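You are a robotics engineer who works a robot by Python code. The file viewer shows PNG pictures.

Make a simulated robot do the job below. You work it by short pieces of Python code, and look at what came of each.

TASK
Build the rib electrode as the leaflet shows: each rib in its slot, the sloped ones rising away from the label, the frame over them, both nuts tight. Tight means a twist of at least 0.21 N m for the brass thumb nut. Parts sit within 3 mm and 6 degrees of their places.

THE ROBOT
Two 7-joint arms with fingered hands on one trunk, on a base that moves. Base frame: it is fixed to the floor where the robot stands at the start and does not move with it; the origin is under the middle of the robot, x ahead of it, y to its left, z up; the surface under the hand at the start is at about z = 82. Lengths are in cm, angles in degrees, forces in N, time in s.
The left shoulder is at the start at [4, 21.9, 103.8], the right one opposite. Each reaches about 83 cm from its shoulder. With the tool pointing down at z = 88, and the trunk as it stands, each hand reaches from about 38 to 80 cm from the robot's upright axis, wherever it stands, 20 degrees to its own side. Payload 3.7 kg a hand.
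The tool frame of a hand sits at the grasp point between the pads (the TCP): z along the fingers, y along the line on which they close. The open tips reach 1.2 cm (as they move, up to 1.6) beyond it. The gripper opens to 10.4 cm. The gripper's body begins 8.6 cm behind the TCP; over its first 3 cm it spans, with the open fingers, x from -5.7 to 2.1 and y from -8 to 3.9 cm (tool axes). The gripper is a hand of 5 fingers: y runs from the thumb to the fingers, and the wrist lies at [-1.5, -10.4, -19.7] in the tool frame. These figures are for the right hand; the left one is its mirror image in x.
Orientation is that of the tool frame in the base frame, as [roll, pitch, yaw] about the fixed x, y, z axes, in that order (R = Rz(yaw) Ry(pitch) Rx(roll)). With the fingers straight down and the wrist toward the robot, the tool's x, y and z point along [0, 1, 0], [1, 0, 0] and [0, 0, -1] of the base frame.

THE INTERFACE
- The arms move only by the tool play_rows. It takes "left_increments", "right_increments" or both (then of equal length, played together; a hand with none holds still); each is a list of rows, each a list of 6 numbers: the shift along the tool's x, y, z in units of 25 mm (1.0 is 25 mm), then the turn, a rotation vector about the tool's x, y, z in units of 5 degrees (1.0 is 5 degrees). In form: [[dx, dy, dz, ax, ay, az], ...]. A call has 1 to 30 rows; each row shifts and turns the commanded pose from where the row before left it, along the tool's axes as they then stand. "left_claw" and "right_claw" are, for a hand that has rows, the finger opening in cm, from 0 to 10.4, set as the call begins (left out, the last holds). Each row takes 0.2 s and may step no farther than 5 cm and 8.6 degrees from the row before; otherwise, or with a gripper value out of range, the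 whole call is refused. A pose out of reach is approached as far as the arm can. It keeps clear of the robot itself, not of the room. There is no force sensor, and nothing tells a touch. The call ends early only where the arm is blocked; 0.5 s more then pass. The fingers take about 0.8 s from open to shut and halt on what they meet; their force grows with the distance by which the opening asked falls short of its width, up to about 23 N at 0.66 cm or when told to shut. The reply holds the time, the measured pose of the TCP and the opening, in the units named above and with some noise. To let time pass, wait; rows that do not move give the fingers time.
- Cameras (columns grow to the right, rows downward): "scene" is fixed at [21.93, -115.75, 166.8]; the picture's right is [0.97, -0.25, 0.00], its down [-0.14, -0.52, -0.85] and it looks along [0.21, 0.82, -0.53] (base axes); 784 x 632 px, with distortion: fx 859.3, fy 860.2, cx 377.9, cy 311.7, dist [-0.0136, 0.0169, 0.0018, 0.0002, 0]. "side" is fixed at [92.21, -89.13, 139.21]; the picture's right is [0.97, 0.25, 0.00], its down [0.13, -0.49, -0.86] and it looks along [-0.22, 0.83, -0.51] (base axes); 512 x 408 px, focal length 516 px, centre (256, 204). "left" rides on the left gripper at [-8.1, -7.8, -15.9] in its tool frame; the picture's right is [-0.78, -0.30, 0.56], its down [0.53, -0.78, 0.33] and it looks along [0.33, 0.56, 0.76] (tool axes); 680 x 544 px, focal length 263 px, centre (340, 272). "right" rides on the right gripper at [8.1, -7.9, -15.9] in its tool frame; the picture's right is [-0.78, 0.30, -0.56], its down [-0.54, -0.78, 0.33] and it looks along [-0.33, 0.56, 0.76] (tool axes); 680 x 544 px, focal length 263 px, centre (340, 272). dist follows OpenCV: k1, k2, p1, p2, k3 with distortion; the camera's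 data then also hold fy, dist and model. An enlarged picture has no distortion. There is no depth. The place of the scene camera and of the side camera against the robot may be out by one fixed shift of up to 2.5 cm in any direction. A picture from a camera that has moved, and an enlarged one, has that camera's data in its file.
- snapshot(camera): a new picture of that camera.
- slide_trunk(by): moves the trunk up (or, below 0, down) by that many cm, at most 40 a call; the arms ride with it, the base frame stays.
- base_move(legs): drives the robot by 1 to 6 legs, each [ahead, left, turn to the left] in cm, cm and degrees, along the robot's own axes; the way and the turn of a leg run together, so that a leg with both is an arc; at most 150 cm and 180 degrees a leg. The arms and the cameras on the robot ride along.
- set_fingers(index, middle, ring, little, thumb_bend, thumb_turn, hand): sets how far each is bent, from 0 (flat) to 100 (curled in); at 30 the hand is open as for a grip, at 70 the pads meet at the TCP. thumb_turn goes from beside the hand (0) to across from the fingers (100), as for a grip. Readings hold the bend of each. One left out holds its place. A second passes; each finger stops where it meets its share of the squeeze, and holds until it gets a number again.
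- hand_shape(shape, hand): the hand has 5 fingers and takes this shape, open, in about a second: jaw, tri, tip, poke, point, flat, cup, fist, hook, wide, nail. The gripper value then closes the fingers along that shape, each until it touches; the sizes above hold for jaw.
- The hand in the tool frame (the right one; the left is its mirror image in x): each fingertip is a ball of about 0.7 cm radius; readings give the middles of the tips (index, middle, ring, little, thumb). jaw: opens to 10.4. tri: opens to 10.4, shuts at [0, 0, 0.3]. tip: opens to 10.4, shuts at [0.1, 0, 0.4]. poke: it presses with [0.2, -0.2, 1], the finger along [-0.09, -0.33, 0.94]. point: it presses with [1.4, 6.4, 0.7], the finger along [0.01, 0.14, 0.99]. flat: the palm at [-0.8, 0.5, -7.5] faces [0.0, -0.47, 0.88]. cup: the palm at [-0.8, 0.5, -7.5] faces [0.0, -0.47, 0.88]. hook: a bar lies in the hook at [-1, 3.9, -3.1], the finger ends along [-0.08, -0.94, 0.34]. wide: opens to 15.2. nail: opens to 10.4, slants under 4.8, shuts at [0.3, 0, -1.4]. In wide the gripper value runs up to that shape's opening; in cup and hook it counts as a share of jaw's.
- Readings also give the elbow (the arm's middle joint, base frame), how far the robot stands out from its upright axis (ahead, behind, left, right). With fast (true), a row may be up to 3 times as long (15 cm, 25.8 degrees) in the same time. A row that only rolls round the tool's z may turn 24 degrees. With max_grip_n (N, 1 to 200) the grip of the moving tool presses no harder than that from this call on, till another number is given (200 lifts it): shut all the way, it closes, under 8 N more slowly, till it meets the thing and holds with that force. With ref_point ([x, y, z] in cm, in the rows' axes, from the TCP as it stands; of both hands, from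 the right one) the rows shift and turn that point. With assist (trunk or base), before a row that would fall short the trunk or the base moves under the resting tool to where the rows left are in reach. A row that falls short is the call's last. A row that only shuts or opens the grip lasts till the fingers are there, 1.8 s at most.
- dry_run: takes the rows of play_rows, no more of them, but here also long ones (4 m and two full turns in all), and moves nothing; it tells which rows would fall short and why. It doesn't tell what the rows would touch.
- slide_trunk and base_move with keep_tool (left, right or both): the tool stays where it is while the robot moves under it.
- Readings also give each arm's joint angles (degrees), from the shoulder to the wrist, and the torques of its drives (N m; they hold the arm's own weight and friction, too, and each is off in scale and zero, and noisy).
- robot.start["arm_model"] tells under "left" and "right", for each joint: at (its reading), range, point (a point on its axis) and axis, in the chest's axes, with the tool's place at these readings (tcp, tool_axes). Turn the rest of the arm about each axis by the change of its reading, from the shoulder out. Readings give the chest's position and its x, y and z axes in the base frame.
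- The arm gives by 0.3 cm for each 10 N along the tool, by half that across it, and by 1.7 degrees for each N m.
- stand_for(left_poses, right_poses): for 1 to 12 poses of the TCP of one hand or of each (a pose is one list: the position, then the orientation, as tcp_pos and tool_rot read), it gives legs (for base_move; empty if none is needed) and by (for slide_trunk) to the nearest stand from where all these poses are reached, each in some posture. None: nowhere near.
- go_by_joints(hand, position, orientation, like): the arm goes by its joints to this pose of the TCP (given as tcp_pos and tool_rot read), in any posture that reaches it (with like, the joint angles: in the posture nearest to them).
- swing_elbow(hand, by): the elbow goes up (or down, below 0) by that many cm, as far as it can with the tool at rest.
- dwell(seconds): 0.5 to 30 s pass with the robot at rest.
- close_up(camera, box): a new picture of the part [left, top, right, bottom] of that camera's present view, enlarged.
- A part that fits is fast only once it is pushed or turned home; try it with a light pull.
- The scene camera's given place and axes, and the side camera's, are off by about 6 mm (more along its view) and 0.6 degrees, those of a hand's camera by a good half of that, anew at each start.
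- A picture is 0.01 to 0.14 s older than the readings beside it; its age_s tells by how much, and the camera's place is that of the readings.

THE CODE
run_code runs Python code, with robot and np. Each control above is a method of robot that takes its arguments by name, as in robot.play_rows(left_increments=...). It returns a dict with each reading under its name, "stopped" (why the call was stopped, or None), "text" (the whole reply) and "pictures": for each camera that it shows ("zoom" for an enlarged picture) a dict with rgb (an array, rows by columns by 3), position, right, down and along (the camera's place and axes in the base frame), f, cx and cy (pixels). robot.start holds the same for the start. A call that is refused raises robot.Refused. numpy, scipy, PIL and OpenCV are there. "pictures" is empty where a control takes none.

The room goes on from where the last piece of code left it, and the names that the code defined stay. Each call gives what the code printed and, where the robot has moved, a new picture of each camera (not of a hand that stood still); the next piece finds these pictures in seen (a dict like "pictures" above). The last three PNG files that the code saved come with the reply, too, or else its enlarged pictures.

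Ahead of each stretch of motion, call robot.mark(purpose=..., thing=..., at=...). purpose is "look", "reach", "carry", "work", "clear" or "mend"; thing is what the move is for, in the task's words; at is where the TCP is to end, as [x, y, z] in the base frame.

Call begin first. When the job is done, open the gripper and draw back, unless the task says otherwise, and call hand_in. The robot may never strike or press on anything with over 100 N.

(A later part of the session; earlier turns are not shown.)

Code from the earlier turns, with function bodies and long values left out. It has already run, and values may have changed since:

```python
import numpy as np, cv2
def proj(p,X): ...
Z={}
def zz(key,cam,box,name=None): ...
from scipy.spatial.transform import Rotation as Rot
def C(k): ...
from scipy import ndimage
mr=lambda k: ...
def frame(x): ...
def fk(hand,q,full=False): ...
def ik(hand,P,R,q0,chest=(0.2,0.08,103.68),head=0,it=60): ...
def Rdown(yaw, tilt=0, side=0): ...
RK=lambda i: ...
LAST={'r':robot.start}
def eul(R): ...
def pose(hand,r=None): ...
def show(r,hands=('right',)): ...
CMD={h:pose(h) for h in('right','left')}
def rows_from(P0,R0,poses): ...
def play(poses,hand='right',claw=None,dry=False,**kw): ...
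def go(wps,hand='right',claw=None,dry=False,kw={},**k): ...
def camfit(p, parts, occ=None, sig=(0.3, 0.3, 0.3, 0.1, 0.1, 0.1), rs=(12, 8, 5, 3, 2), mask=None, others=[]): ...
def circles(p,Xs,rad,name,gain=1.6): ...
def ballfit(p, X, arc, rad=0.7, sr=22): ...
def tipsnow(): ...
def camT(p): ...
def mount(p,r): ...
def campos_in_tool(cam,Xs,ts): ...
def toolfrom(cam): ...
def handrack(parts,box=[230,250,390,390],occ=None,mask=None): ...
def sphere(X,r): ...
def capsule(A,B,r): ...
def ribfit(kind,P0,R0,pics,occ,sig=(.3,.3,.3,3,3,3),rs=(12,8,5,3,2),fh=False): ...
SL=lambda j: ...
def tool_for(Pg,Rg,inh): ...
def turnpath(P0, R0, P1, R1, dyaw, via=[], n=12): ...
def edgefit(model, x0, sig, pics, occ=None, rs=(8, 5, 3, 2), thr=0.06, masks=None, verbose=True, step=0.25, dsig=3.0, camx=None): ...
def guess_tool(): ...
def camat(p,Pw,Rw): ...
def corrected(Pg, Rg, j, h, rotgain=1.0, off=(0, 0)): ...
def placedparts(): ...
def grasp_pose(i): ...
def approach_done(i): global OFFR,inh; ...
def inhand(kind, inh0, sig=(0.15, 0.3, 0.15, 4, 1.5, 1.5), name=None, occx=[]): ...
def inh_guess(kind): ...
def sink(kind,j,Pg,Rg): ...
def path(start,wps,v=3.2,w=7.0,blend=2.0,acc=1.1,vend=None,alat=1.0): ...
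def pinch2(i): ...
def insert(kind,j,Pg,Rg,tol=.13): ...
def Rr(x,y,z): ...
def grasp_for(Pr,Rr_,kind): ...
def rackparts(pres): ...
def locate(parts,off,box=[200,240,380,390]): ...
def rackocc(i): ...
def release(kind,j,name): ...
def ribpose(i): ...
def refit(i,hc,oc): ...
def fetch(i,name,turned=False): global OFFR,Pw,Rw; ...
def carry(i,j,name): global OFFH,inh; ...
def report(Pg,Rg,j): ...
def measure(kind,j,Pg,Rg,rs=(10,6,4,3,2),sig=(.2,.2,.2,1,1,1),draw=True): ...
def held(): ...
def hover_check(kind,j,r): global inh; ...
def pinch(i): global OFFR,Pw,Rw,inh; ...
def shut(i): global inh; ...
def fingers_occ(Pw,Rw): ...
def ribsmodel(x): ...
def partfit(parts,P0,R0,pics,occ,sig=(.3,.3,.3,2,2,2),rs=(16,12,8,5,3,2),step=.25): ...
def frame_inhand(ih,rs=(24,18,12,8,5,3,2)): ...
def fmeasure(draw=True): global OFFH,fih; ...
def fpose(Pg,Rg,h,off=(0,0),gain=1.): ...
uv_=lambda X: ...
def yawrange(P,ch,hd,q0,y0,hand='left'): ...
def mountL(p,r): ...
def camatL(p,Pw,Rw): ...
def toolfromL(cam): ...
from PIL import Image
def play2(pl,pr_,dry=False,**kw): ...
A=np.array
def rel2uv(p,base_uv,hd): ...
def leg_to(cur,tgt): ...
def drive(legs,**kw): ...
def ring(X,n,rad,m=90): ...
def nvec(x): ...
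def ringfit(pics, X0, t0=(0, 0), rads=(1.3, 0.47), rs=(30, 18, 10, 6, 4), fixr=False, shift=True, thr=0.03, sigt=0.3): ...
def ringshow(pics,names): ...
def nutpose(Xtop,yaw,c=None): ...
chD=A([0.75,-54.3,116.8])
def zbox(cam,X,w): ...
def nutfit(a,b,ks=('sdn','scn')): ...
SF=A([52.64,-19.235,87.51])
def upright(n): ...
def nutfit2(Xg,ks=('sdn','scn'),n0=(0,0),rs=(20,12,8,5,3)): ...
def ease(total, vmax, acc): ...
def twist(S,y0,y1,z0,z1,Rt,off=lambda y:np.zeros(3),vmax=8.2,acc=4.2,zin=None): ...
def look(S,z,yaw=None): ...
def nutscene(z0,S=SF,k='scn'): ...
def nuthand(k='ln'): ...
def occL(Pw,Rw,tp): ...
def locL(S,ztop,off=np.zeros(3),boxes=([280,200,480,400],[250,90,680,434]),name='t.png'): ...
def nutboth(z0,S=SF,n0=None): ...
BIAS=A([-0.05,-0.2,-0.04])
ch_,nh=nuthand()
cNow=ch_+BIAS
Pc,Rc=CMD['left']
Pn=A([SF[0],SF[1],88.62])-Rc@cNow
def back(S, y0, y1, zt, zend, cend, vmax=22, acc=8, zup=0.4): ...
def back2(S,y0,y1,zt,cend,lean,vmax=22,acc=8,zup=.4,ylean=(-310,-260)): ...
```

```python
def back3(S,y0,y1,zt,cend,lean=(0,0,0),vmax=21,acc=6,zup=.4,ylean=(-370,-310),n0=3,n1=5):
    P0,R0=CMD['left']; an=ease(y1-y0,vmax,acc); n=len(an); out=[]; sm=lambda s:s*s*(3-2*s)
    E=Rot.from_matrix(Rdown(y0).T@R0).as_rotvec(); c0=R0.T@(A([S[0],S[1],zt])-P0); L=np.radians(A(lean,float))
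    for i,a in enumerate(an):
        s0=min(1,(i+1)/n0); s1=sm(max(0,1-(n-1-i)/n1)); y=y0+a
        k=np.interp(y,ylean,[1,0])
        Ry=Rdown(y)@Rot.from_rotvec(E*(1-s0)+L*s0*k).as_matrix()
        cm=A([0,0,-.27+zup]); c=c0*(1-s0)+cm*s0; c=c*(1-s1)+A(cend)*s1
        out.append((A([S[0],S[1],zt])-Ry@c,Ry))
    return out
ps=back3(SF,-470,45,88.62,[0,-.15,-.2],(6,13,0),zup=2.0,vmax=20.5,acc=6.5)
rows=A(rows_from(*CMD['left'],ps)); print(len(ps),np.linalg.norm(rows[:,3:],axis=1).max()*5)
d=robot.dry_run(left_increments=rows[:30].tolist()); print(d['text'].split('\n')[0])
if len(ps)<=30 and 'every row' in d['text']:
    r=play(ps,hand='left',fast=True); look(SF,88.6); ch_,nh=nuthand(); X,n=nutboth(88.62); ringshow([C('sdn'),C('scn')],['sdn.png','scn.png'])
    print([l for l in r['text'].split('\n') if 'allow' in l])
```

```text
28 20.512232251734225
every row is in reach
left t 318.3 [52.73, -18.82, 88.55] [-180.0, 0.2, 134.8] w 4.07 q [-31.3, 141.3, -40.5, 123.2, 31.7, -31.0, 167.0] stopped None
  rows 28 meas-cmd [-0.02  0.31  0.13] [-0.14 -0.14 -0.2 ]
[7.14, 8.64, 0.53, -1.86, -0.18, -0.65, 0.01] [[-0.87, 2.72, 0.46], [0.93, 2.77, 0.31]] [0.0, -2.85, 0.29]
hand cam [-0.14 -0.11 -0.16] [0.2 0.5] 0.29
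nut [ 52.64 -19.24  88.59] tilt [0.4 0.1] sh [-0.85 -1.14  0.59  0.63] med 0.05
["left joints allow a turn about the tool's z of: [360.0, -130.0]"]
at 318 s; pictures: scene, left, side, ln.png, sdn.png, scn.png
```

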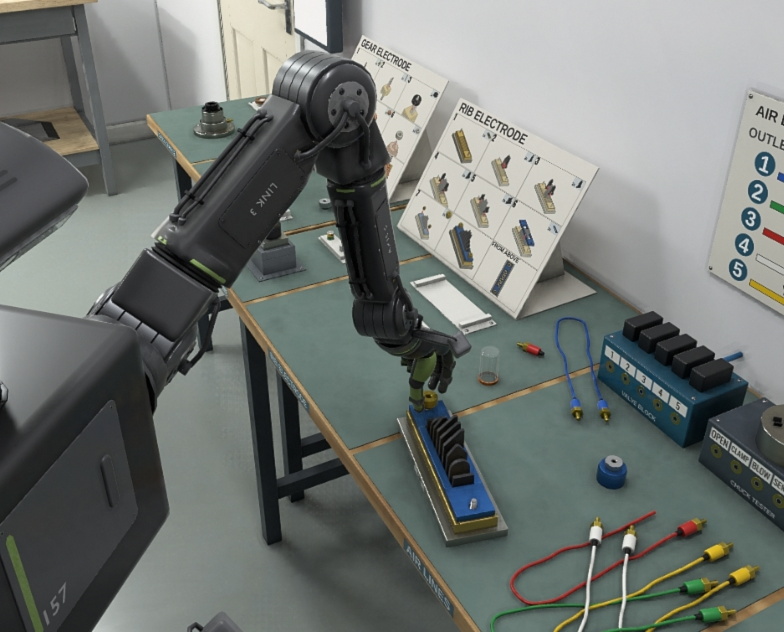

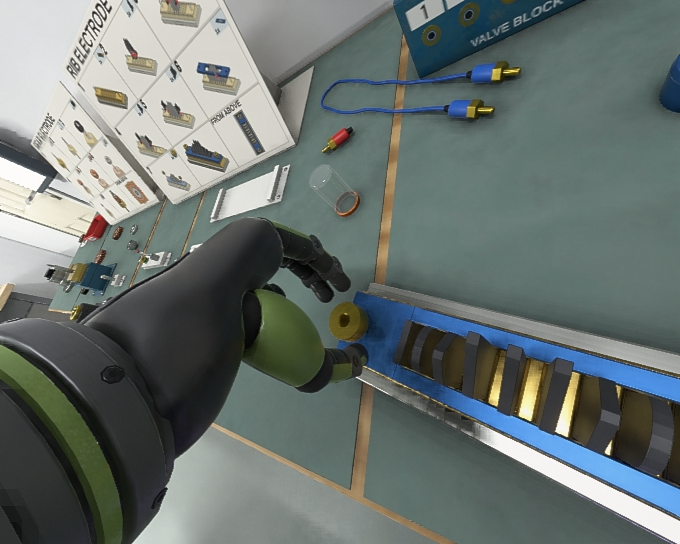

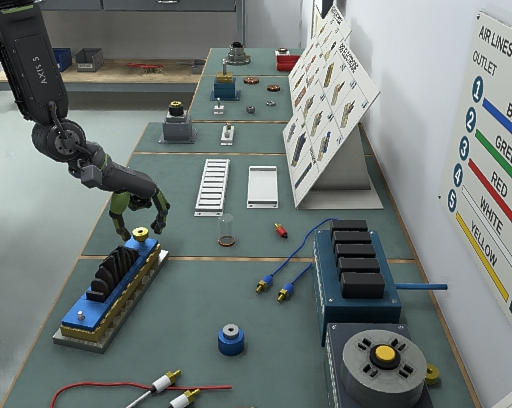

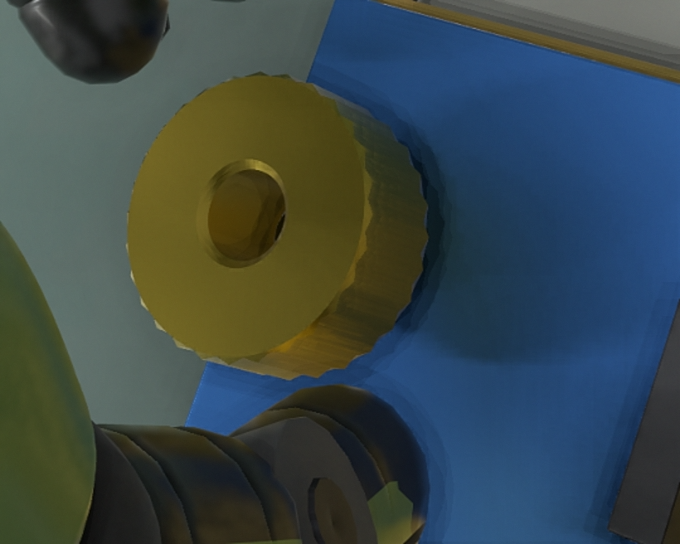

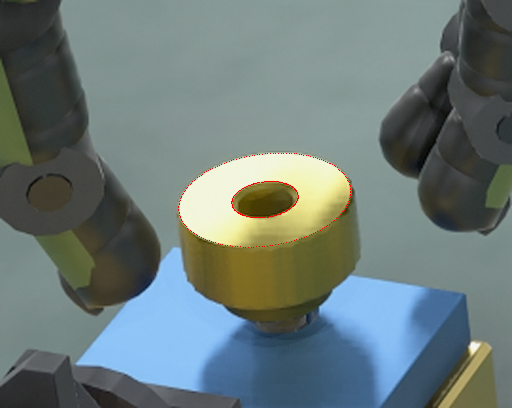

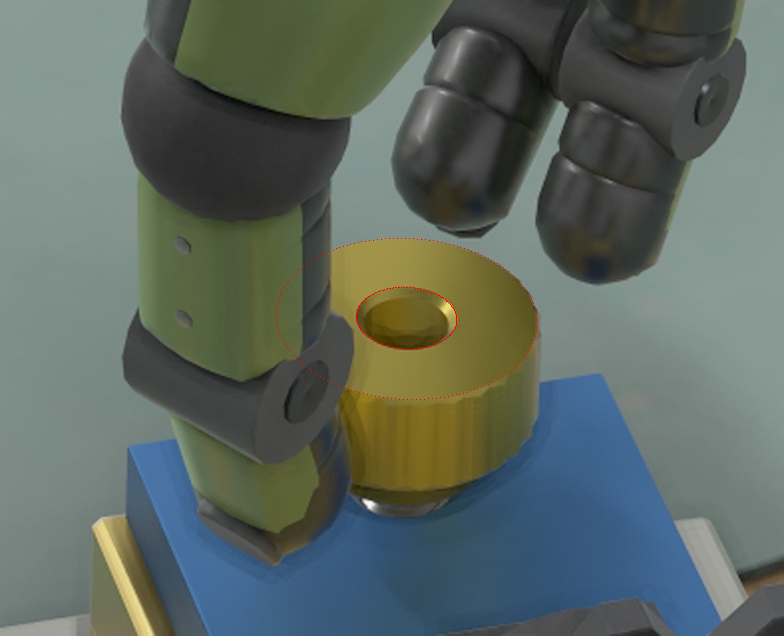

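```python
def rezero(S,zt,c):
    Pc,Rc=CMD['left']; Pn=A([S[0],S[1],zt])-Rc@c; print('re-zero',Pn-Pc); CMD['left']=(Pn,Rc)
rezero(SF,88.6,ch_+BIAS)
cN=A([-.08,-.2,-.2]); Rt=Rdown(0)
r=play([(A([SF[0],SF[1],88.6])-Rdown(45)@cN,Rdown(45))],hand='left',claw=0,max_grip_n=14)
print(r['left_fingertips'])
ps=twist(SF,45,-135,88.56,88.42,Rt)
d=play(ps,hand='left',dry=True)
if 'short' not in d['text']:
    r=play(ps,hand='left'); look(SF,88.8); ch_,nh=nuthand(); Y2,ns2=nutscene(88.45,k='sdn'); ringshow([C('sdn')],['sdn.png'])
    print([l for l in r['text'].split('\n') if 'allow' in l])
```

```text
re-zero [-0.02  0.25 -0.02]
left t 318.9 [52.68, -19.0, 88.48] [-180.0, 0.3, 134.8] w 3.03 q [-30.0, 140.1, -40.0, 123.4, 33.5, -32.2, 164.3] stopped None
  rows 1 meas-cmd [-0.04  0.04  0.08] [-0.21 -0.21 -0.2 ]
[[-0.88, 2.07, 0.34], [0.87, 2.09, 0.39], [2.52, -0.76, -5.5], [3.57, -0.81, -6.24], [0.03, -2.24, 0.24]]
23 rows: every row is in reach
left fingertips at the last pose, as now bent (base frame): [[50.5, -20.1, 87.8], [51.7, -21.4, 87.8], [54.7, -20.7, 93.7], [55.5, -21.4, 94.4], [54.0, -17.9, 87.9]]
left t 324.1 [52.53, -19.18, 88.31] [179.8, -0.3, -45.4] w 1.88 q [50.4, 89.7, -68.0, 69.5, -54.5, 96.5, 50.5] stopped None
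  rows 23 meas-cmd [-0.03  0.25  0.09] [-0.35 -0.07 -0.4 ]
[4.85, 7.49, 5.22, 0.66, 1.04, 0.61, -0.04] [[-0.77, 1.58, 0.44], [0.88, 1.49, 0.28]] [-0.02, -2.04, 0.3]
hand cam [ 0.1   0.04 -0.18] [0.2 0.4] 0.24
sdn px [264.9 202.4] on axis [ 52.63 -19.25  88.56] tilt [ 0.3 -0. ] med 0.24
["left joints allow a turn about the tool's z of: [360.0, -310.0]"]
at 324 s; pictures: scene, left, side, scn.png, ln.png, sdn.png
```

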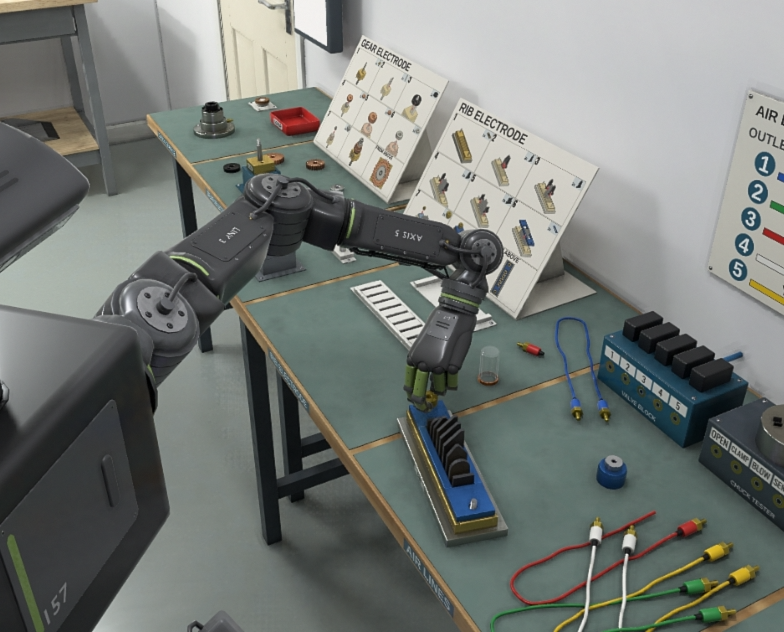

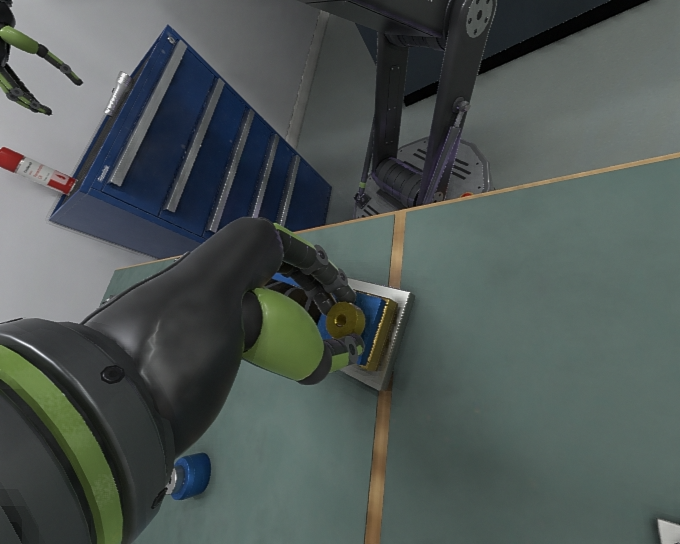

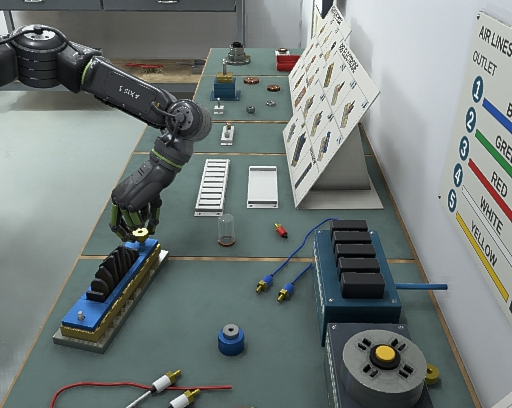

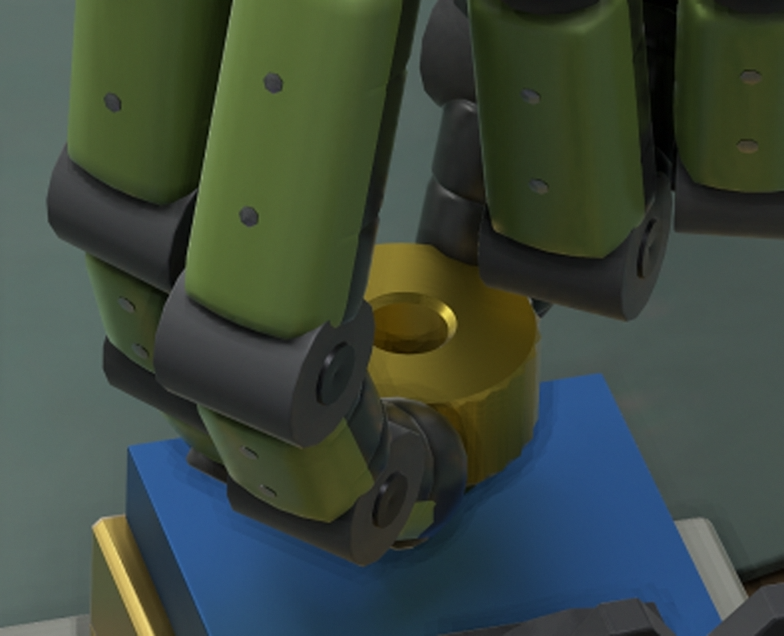

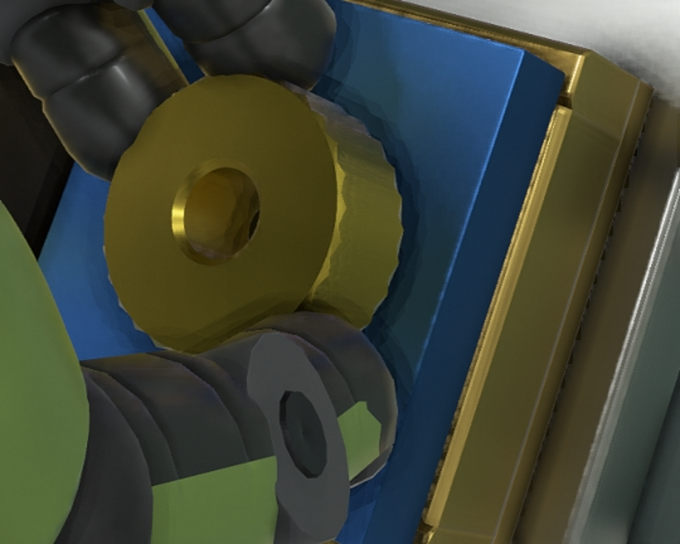

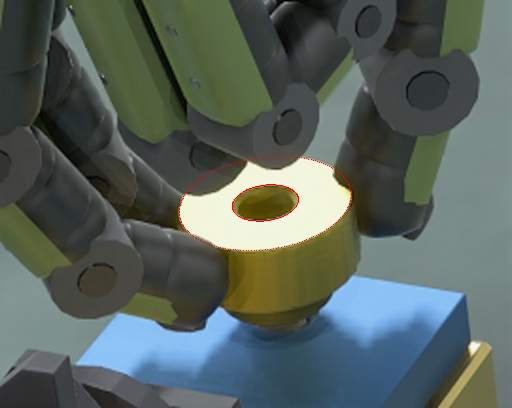

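```python
PITCH=.125
def opn(w=3.7): return play([CMD['left']],hand='left',claw=w)
def shut(f=14): return play([CMD['left']],hand='left',claw=0,max_grip_n=f)
def quiet(f,*a,**k):
    import io,contextlib
    with contextlib.redirect_stdout(io.StringIO()): return f(*a,**k)
def run(ps,**k):
    rows=rows_from(*CMD['left'],ps); assert len(rows)<=30,len(rows)
    d=robot.dry_run(left_increments=rows)
    if 'every row' not in d['text']: print(d['text'].split('\n')[0]); raise RuntimeError('reach')
    return play(ps,hand='left',**k)
cN=A([-.03,-.18,-.2]); OFFY=A([0,-.08,0])
r=run(twist(SF+OFFY,-135,-290,88.50,88.45,Rt,vmax=14,acc=5),fast=True)
print(r['left_joint torques'],r['left_fingertips'])
r=opn(); look(SF,88.5); ch_,nh=nuthand(); Y2,ns2=nutscene(88.5,k='sdn'); rezero(SF,Y2[2]-.02,ch_+BIAS)
```

```text
left t 327.1 [52.59, -19.05, 88.36] [-179.9, -0.2, 159.8] w 1.87 q [50.8, 99.1, -73.6, 118.2, -126.7, 88.8, -52.7] stopped None
  rows 13 meas-cmd [-0.08  0.09  0.11] [-0.03  0.22 -0.2 ]
[3.52, 7.95, 5.06, 0.7, -0.1, 0.38, -0.09] [[-0.87, 1.48, 0.38], [0.88, 1.49, 0.28], [2.45, -0.5, -6.47], [3.63, -0.53, -6.97], [-0.13, -2.05, 0.26]]
left t 329.0 [52.52, -19.2, 88.39] [-179.7, -0.1, 159.9] w 3.67 q [50.8, 99.1, -73.7, 118.4, -126.6, 88.8, -52.4] stopped None
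  rows 1 meas-cmd [-0.15 -0.06  0.14] [-0.25  0.2  -0.1 ]
[3.19, 7.82, 5.64, 0.74, -0.69, 0.51, 0.03] [[-0.87, 2.52, 0.36], [0.87, 2.63, 0.38]] [-0.09, -2.69, 0.38]
hand cam [-0.    0.18 -0.16] [-0.2 -0. ] 0.11
sdn px [265.3 205. ] on axis [ 52.63 -19.25  88.51] tilt [ 0.3 -0.1] med 0.02
re-zero [-0.07 -0.06  0.03]
at 329 s; pictures: scene, left, side, sdn.png, scn.png, ln.png
```

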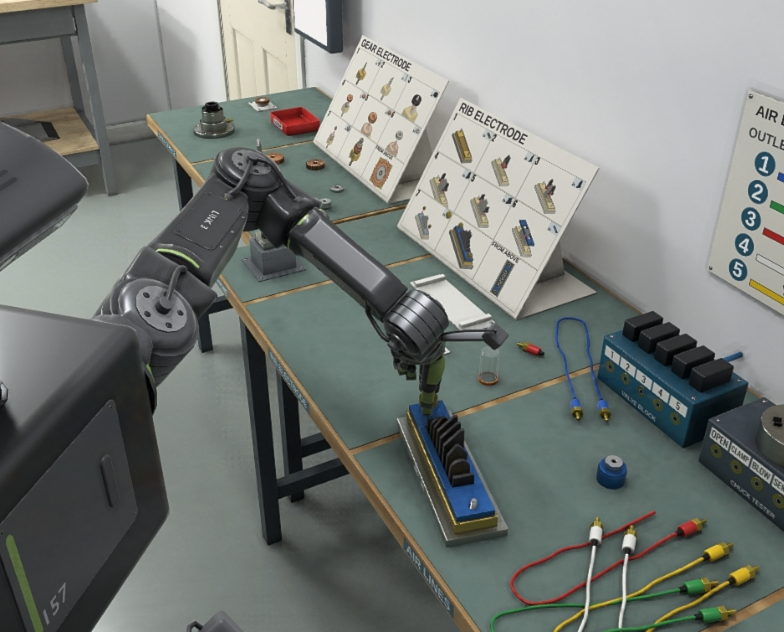

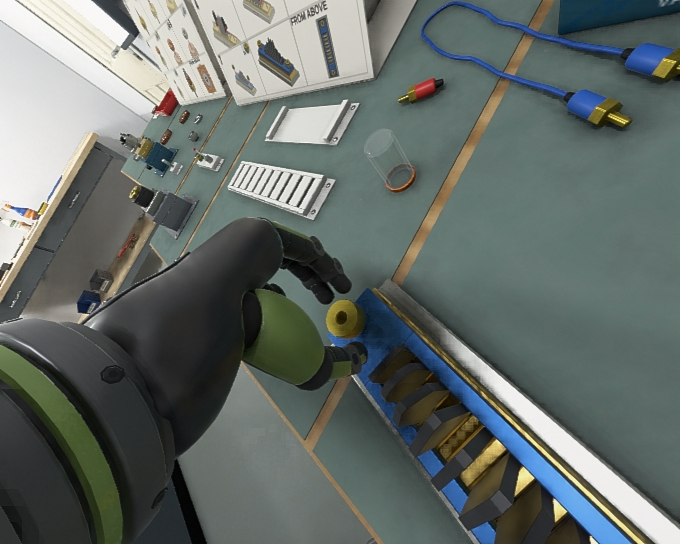

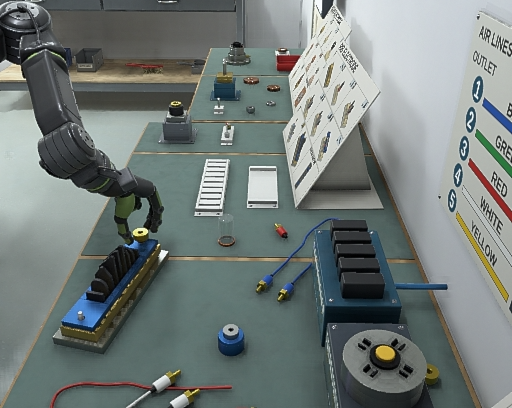

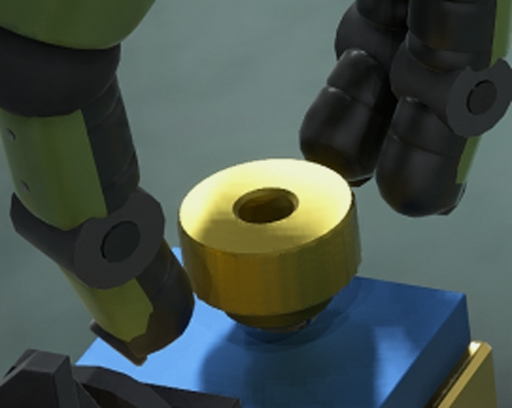

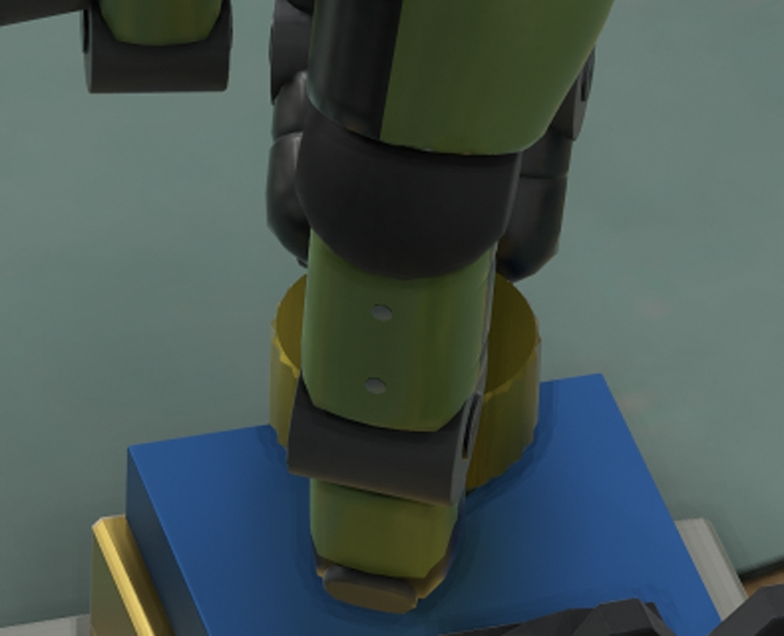

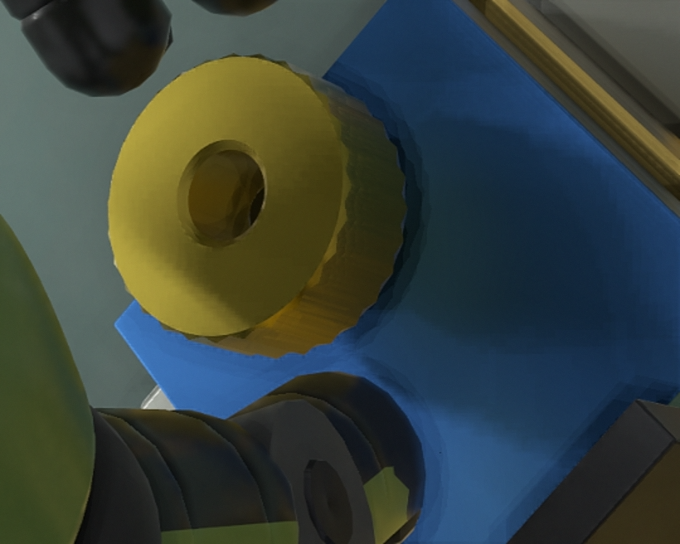

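```python
def cycle(S,zt,ya,yb,f=14,dz=0,yfrom=None):
    r=quiet(run,back3(S,yb if yfrom is None else yfrom,ya,zt,cN,zup=.6,vmax=20.5,acc=7,n1=4),fast=True)
    zz('ln','left',[312,292,402,364]); c,_=nuthand()
    r=quiet(shut,f); t0=r['left_fingertips']
    r=run(twist(S,ya,yb,zt-.02,zt-.02-PITCH*(ya-yb)/360,Rdown(0),vmax=15,acc=5),fast=True)
    print(t0,'\n',r['left_fingertips'],r['left_joint torques'])
    r=quiet(opn); look(S,zt); c,_=nuthand(); Y,_=nutscene(zt-PITCH*(ya-yb)/360,S,k='sdn'); rezero(S,Y[2]-.02,c+BIAS); return Y[2]-.02
zt=cycle(SF,88.49,70,-290)
```

```text
hand cam [ 0.13  0.19 -0.24] [-0.3  0.3] 0.07
left t 340.3 [52.68, -19.1, 88.05] [179.8, 0.1, 159.9] w 1.89 q [45.9, 99.1, -69.2, 118.1, -126.5, 88.4, -52.0] stopped None
  rows 26 meas-cmd [ 0.01 -0.04 -0.09] [ 0.15 -0.16 -0.1 ]
[[-0.89, 1.66, 0.44], [0.92, 1.61, 0.33], [2.45, -0.66, -5.69], [3.63, -0.89, -6.19], [0.02, -2.12, 0.27]] 
 [[-0.92, 1.4, 0.42], [0.85, 1.58, 0.29], [2.56, -0.53, -6.53], [3.66, -0.61, -7.07], [-0.02, -1.93, 0.37]] [2.74, 10.01, 5.01, -0.12, -0.61, 0.71, -0.03]
[3.74, 9.15, 5.95, 0.26, -0.58, 0.45, 0.0] [[-0.85, 2.54, 0.46], [0.92, 2.59, 0.41]] [-0.04, -2.74, 0.31]
hand cam [ 0.06  0.07 -0.34] [-0.4  0.3] 0.13
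sdn px [266.3 211.6] on axis [ 52.63 -19.25  88.38] tilt [ 0.2 -0.1] med 0.03
re-zero [ 0.02 -0.07 -0.17]
at 342 s; pictures: scene, left, side, sdn.png, scn.png, ln.png
```

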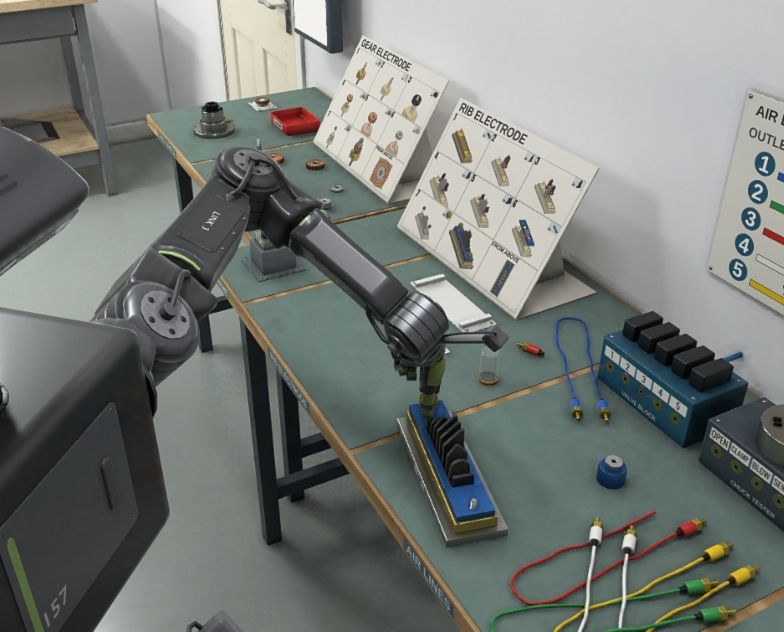

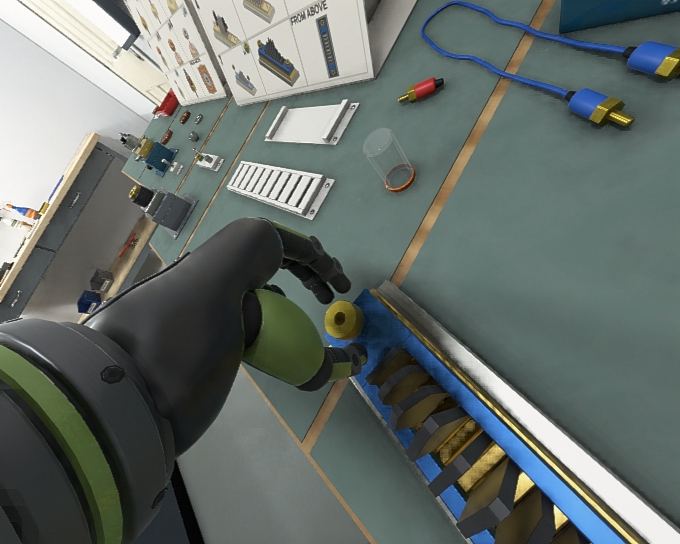

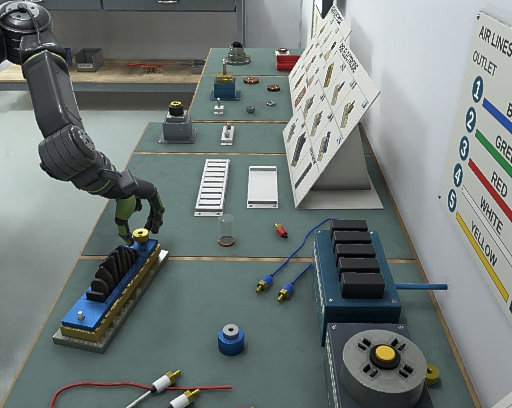

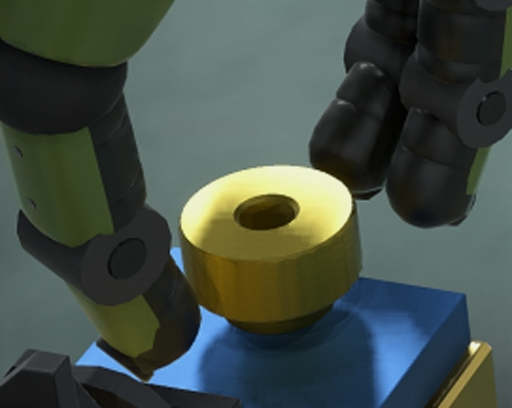

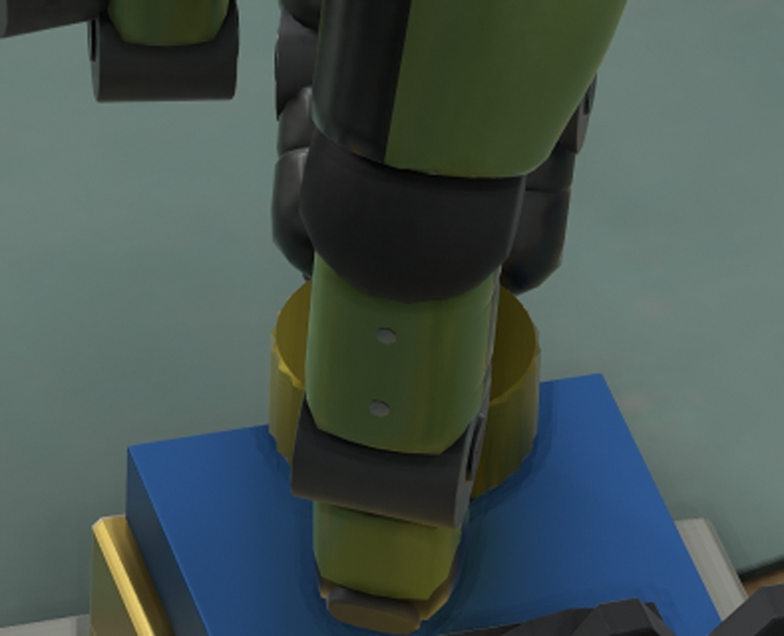

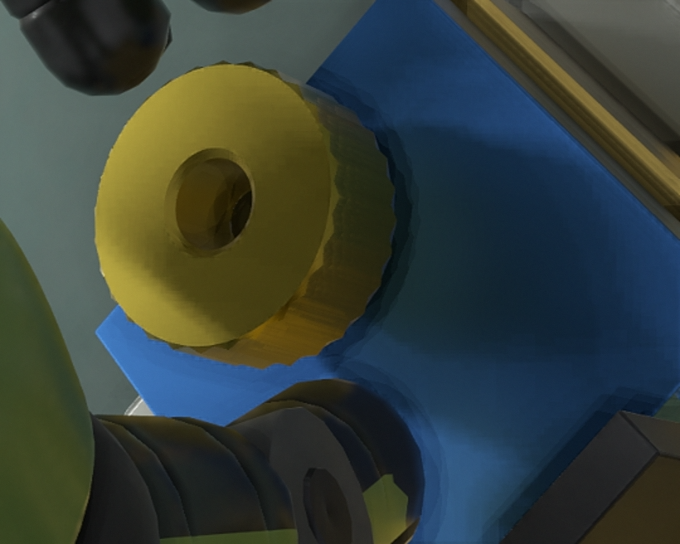

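```python
zt=cycle(SF,zt,70,-290)
```

```text
hand cam [ 0.03  0.18 -0.13] [-0.3  0.4] 0.03
left t 353.0 [52.69, -19.05, 88.0] [179.9, -0.1, 160.0] w 1.92 q [45.4, 99.3, -68.6, 118.3, -126.2, 88.6, -51.9] stopped None
  rows 26 meas-cmd [ 0.02  0.01 -0.01] [ 0.13  0.06 -0.  ]
[[-0.91, 1.58, 0.5], [0.94, 1.73, 0.39], [2.51, -0.66, -5.68], [3.59, -0.88, -6.25], [-0.02, -2.01, 0.32]] 
 [[-0.9, 1.47, 0.38], [0.81, 1.59, 0.33], [2.49, -0.53, -6.65], [3.67, -0.59, -7.06], [0.05, -1.91, 0.25]] [2.86, 10.53, 5.34, 0.21, -0.67, 0.82, 0.0]
[3.8, 9.0, 5.91, 0.29, -0.58, 0.41, 0.03] [[-0.89, 2.58, 0.46], [0.86, 2.62, 0.37]] [0.0, -2.7, 0.32]
hand cam [-0.02  0.09 -0.17] [-0.3  0.2] 0.06
sdn px [267.  218.1] on axis [ 52.63 -19.25  88.25] tilt [ 0.2 -0.1] med 0.03
re-zero [-0.06 -0.05  0.01]
at 354 s; pictures: scene, side, sdn.png, scn.png, ln.png
```

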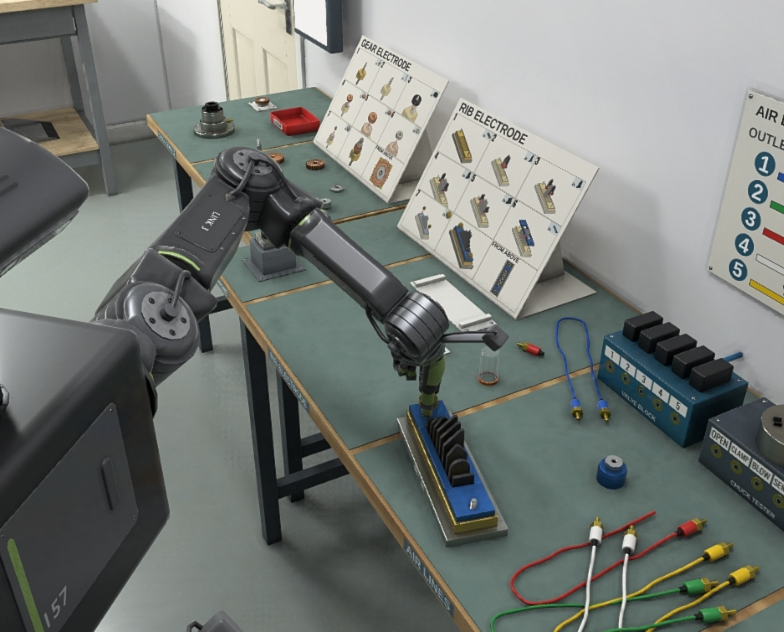

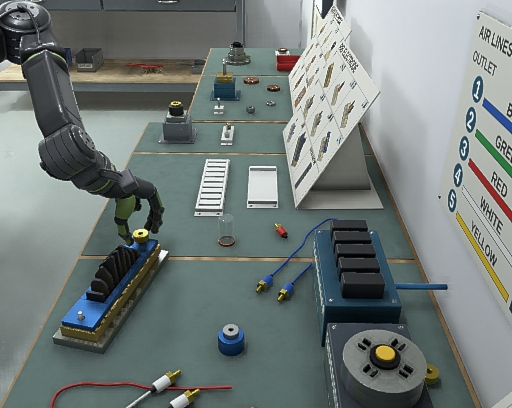

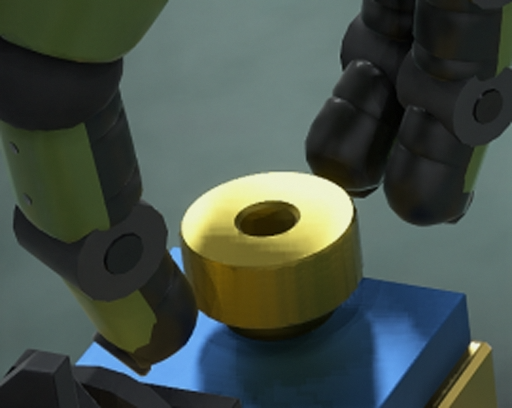

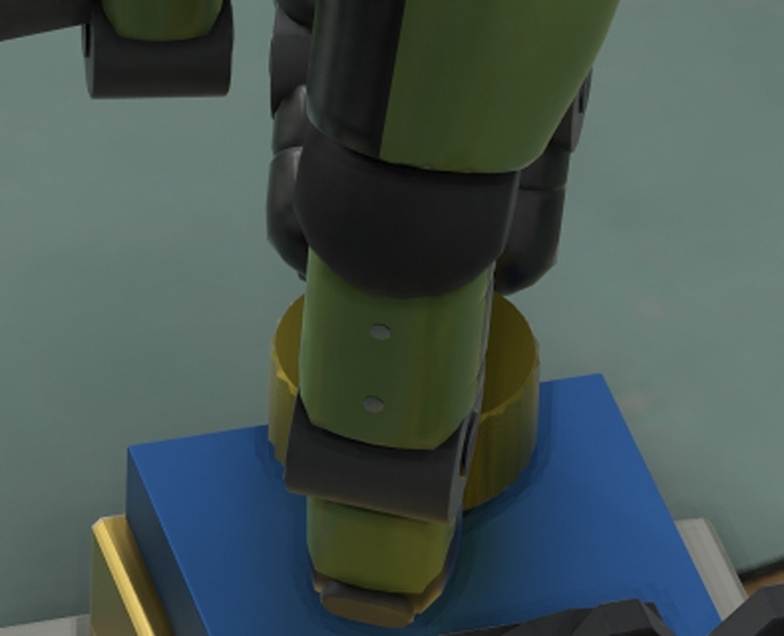

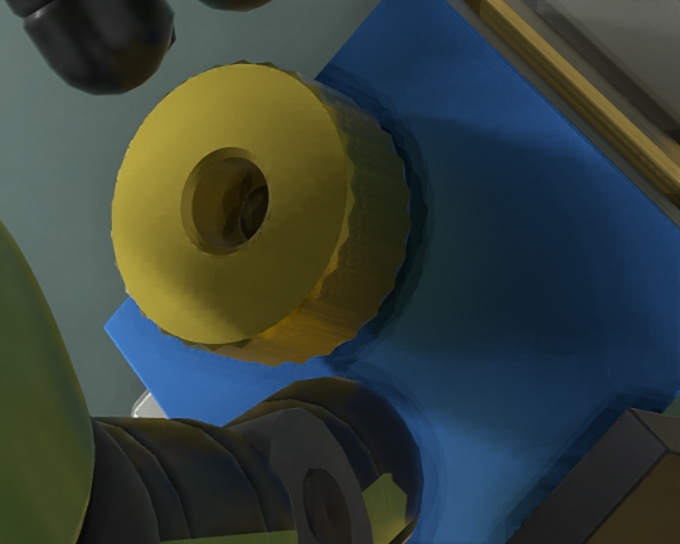

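```python
def teeth(k='ln',plot=False):
    # phase of the knurl in the hand picture, from the grey pattern along its side
    c,nh_=quiet(nuthand,k); cl=camatL(Z[k],A([0,0,0.]),Rdown(0)); g=Z[k]['rgb'].astype(float).sum(2)
    th=np.radians(np.arange(170,262,.5)); out=[]
    for dz in np.arange(.02,.3,.02):
        pts=c+np.c_[1.39*np.cos(th),1.39*np.sin(th),np.full(len(th),dz)]
        uv=proj(cl,pts@Rdown(0).T); out.append(ndimage.map_coordinates(g,[uv[:,1],uv[:,0]],order=1))
    return np.degrees(th),np.mean(out,0)
r=quiet(run,back3(SF,-290,70,zt,cN,zup=.6,vmax=20.5,acc=7,n1=4),fast=True)
r=quiet(shut,14); print(r['left_fingertips'],r['left_joint torques']); zz('g0','left',[312,292,402,364],'a.png'); nuthand('g0')
r=run(twist(SF,70,-170,zt-.02,zt-.10,Rdown(0),vmax=15,acc=5),fast=True)
look(SF,zt); c,_=nuthand(); Y,_=nutscene(zt-.08,k='sdn'); Y,_=nutscene(zt-.08,k='scn')
Image.fromarray(np.hstack([(255*(Z[k]['rgb']/255)**.7).astype(np.uint8)[:440,60:480] for k in ('g0','ln')])).save('b.png')
```

```text
[[-0.94, 1.38, 0.42], [1.0, 1.47, 0.39], [2.52, -0.7, -6.19], [3.64, -0.74, -6.8], [0.05, -2.13, 0.32]] [6.52, 9.37, 2.1, -0.26, 0.12, -0.33, -0.09]
hand cam [ 0.05 -0.03 -0.16] [-0.5 -0.1] 0.08
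left t 365.8 [52.38, -18.97, 88.05] [179.8, 0.0, -79.8] w 1.89 q [50.4, 83.1, -62.4, 71.3, -73.4, 110.5, 28.2] stopped None
  rows 18 meas-cmd [-0.09  0.33  0.12] [-0.04  0.2   0.2 ]
[6.35, 8.18, 5.6, 0.99, 0.75, 0.41, -0.03] [[-0.91, 1.31, 0.4], [0.92, 1.4, 0.37]] [0.05, -2.13, 0.32]
hand cam [ 0.09 -0.09 -0.24] [0.3 0.6] 0.25
sdn px [267.5 222.6] on axis [ 52.62 -19.25  88.17] tilt [ 0.1 -0.2] med 0.24
scn px [402.1 355. ] on axis [ 52.63 -19.17  88.05] tilt [2.  1.6] med 0.53
at 366 s; pictures: scene, left, side, scn.png, ln.png, b.png
```

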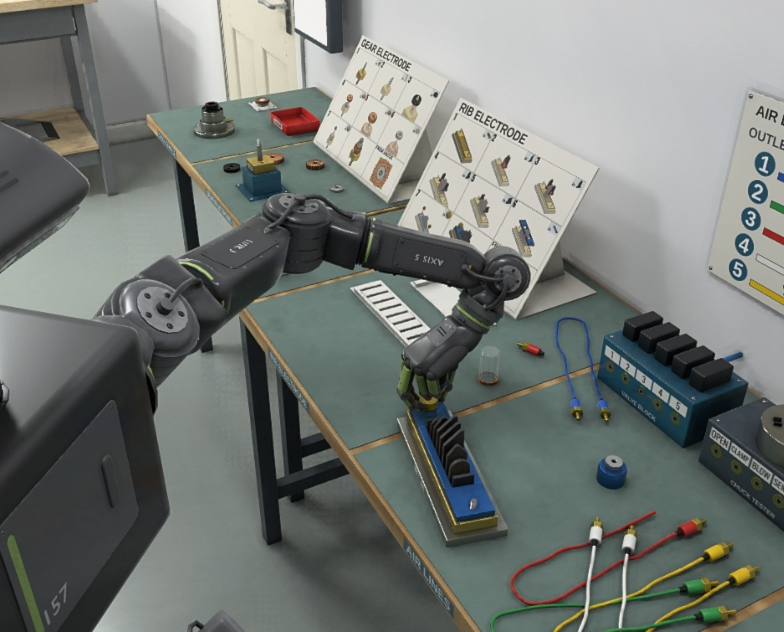

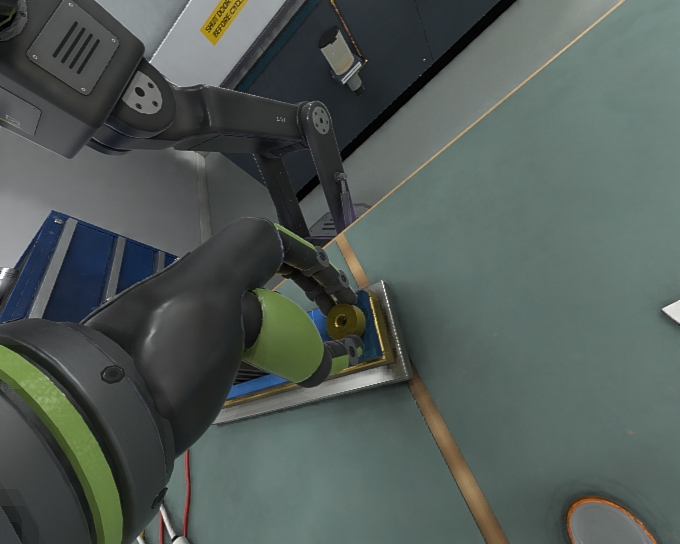

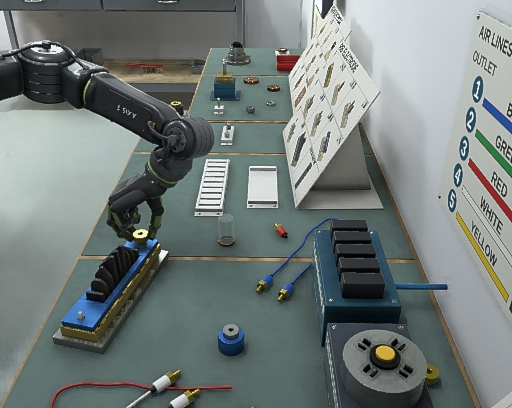

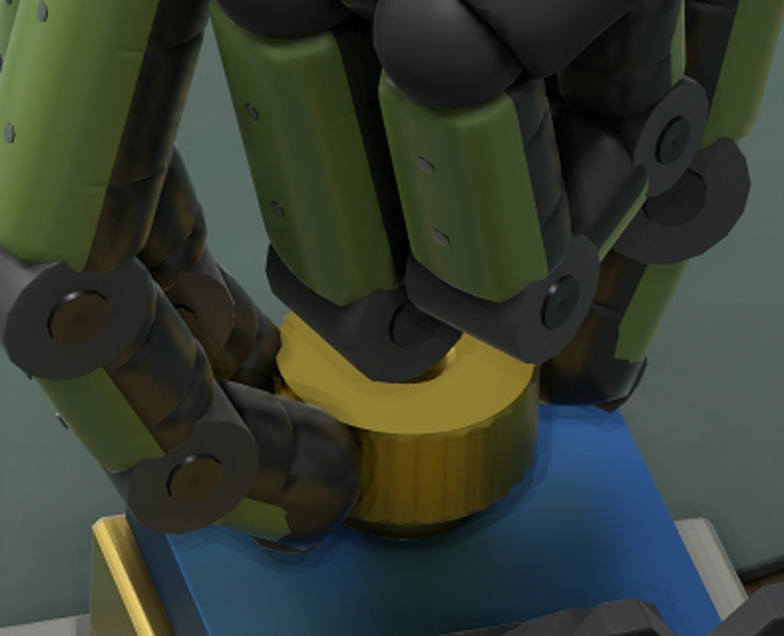

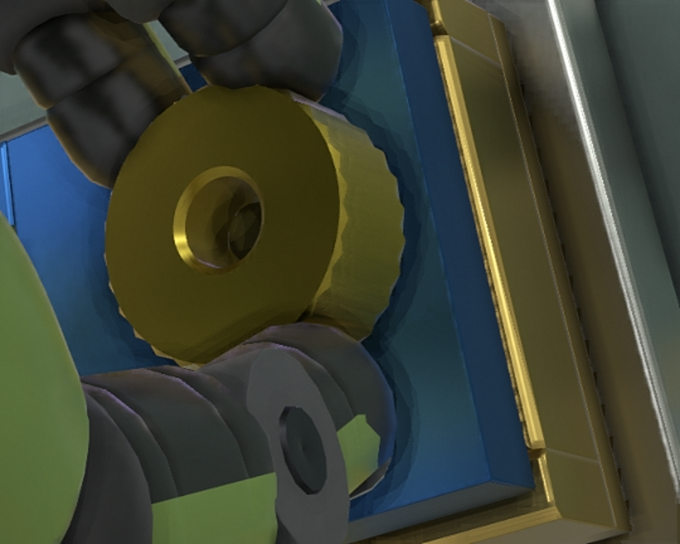

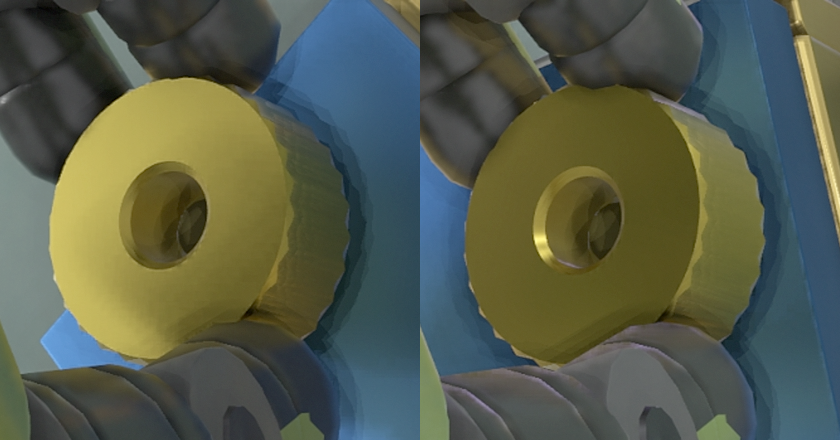

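```python
zt=zt-.085
def tw(S,y0,y1,zt,vmax=8.2,acc=4.2,**k):
    r=run(twist(S,y0,y1,zt-.02,zt-.02-PITCH*(y0-y1)/360*.5,Rdown(0),vmax=vmax,acc=acc),**k); return r
r=tw(SF,-170,-260,zt,claw=0,max_grip_n=200)
look(SF,zt); c,_=nuthand(); Y,_=nutscene(zt-.02,k='sdn'); Y,_=nutscene(zt-.02,k='scn')
```

```text
left t 368.6 [52.73, -18.99, 87.97] [-180.0, 0.1, -170.0] w 1.76 q [47.6, 90.6, -65.6, 107.1, -114.8, 104.1, -32.1] stopped None
  rows 12 meas-cmd [0.15 0.07 0.06] [ 0.02 -0.1  -0.  ]
[5.05, 8.9, 6.18, 1.24, -0.04, 0.69, -0.11] [[-0.78, 1.38, 0.37], [0.92, 1.4, 0.37]] [-0.12, -2.09, 0.22]
hand cam [ 0.04 -0.03 -0.19] [0.  0.7] 0.47
sdn px [267.5 221.9] on axis [ 52.62 -19.23  88.17] tilt [2.2 2. ] med 0.44
scn px [404.2 354.3] on axis [ 52.64 -19.22  88.09] tilt [0.3 0.3] med 0.2
at 369 s; pictures: scene, left, side, sdn.png, scn.png, ln.png
```

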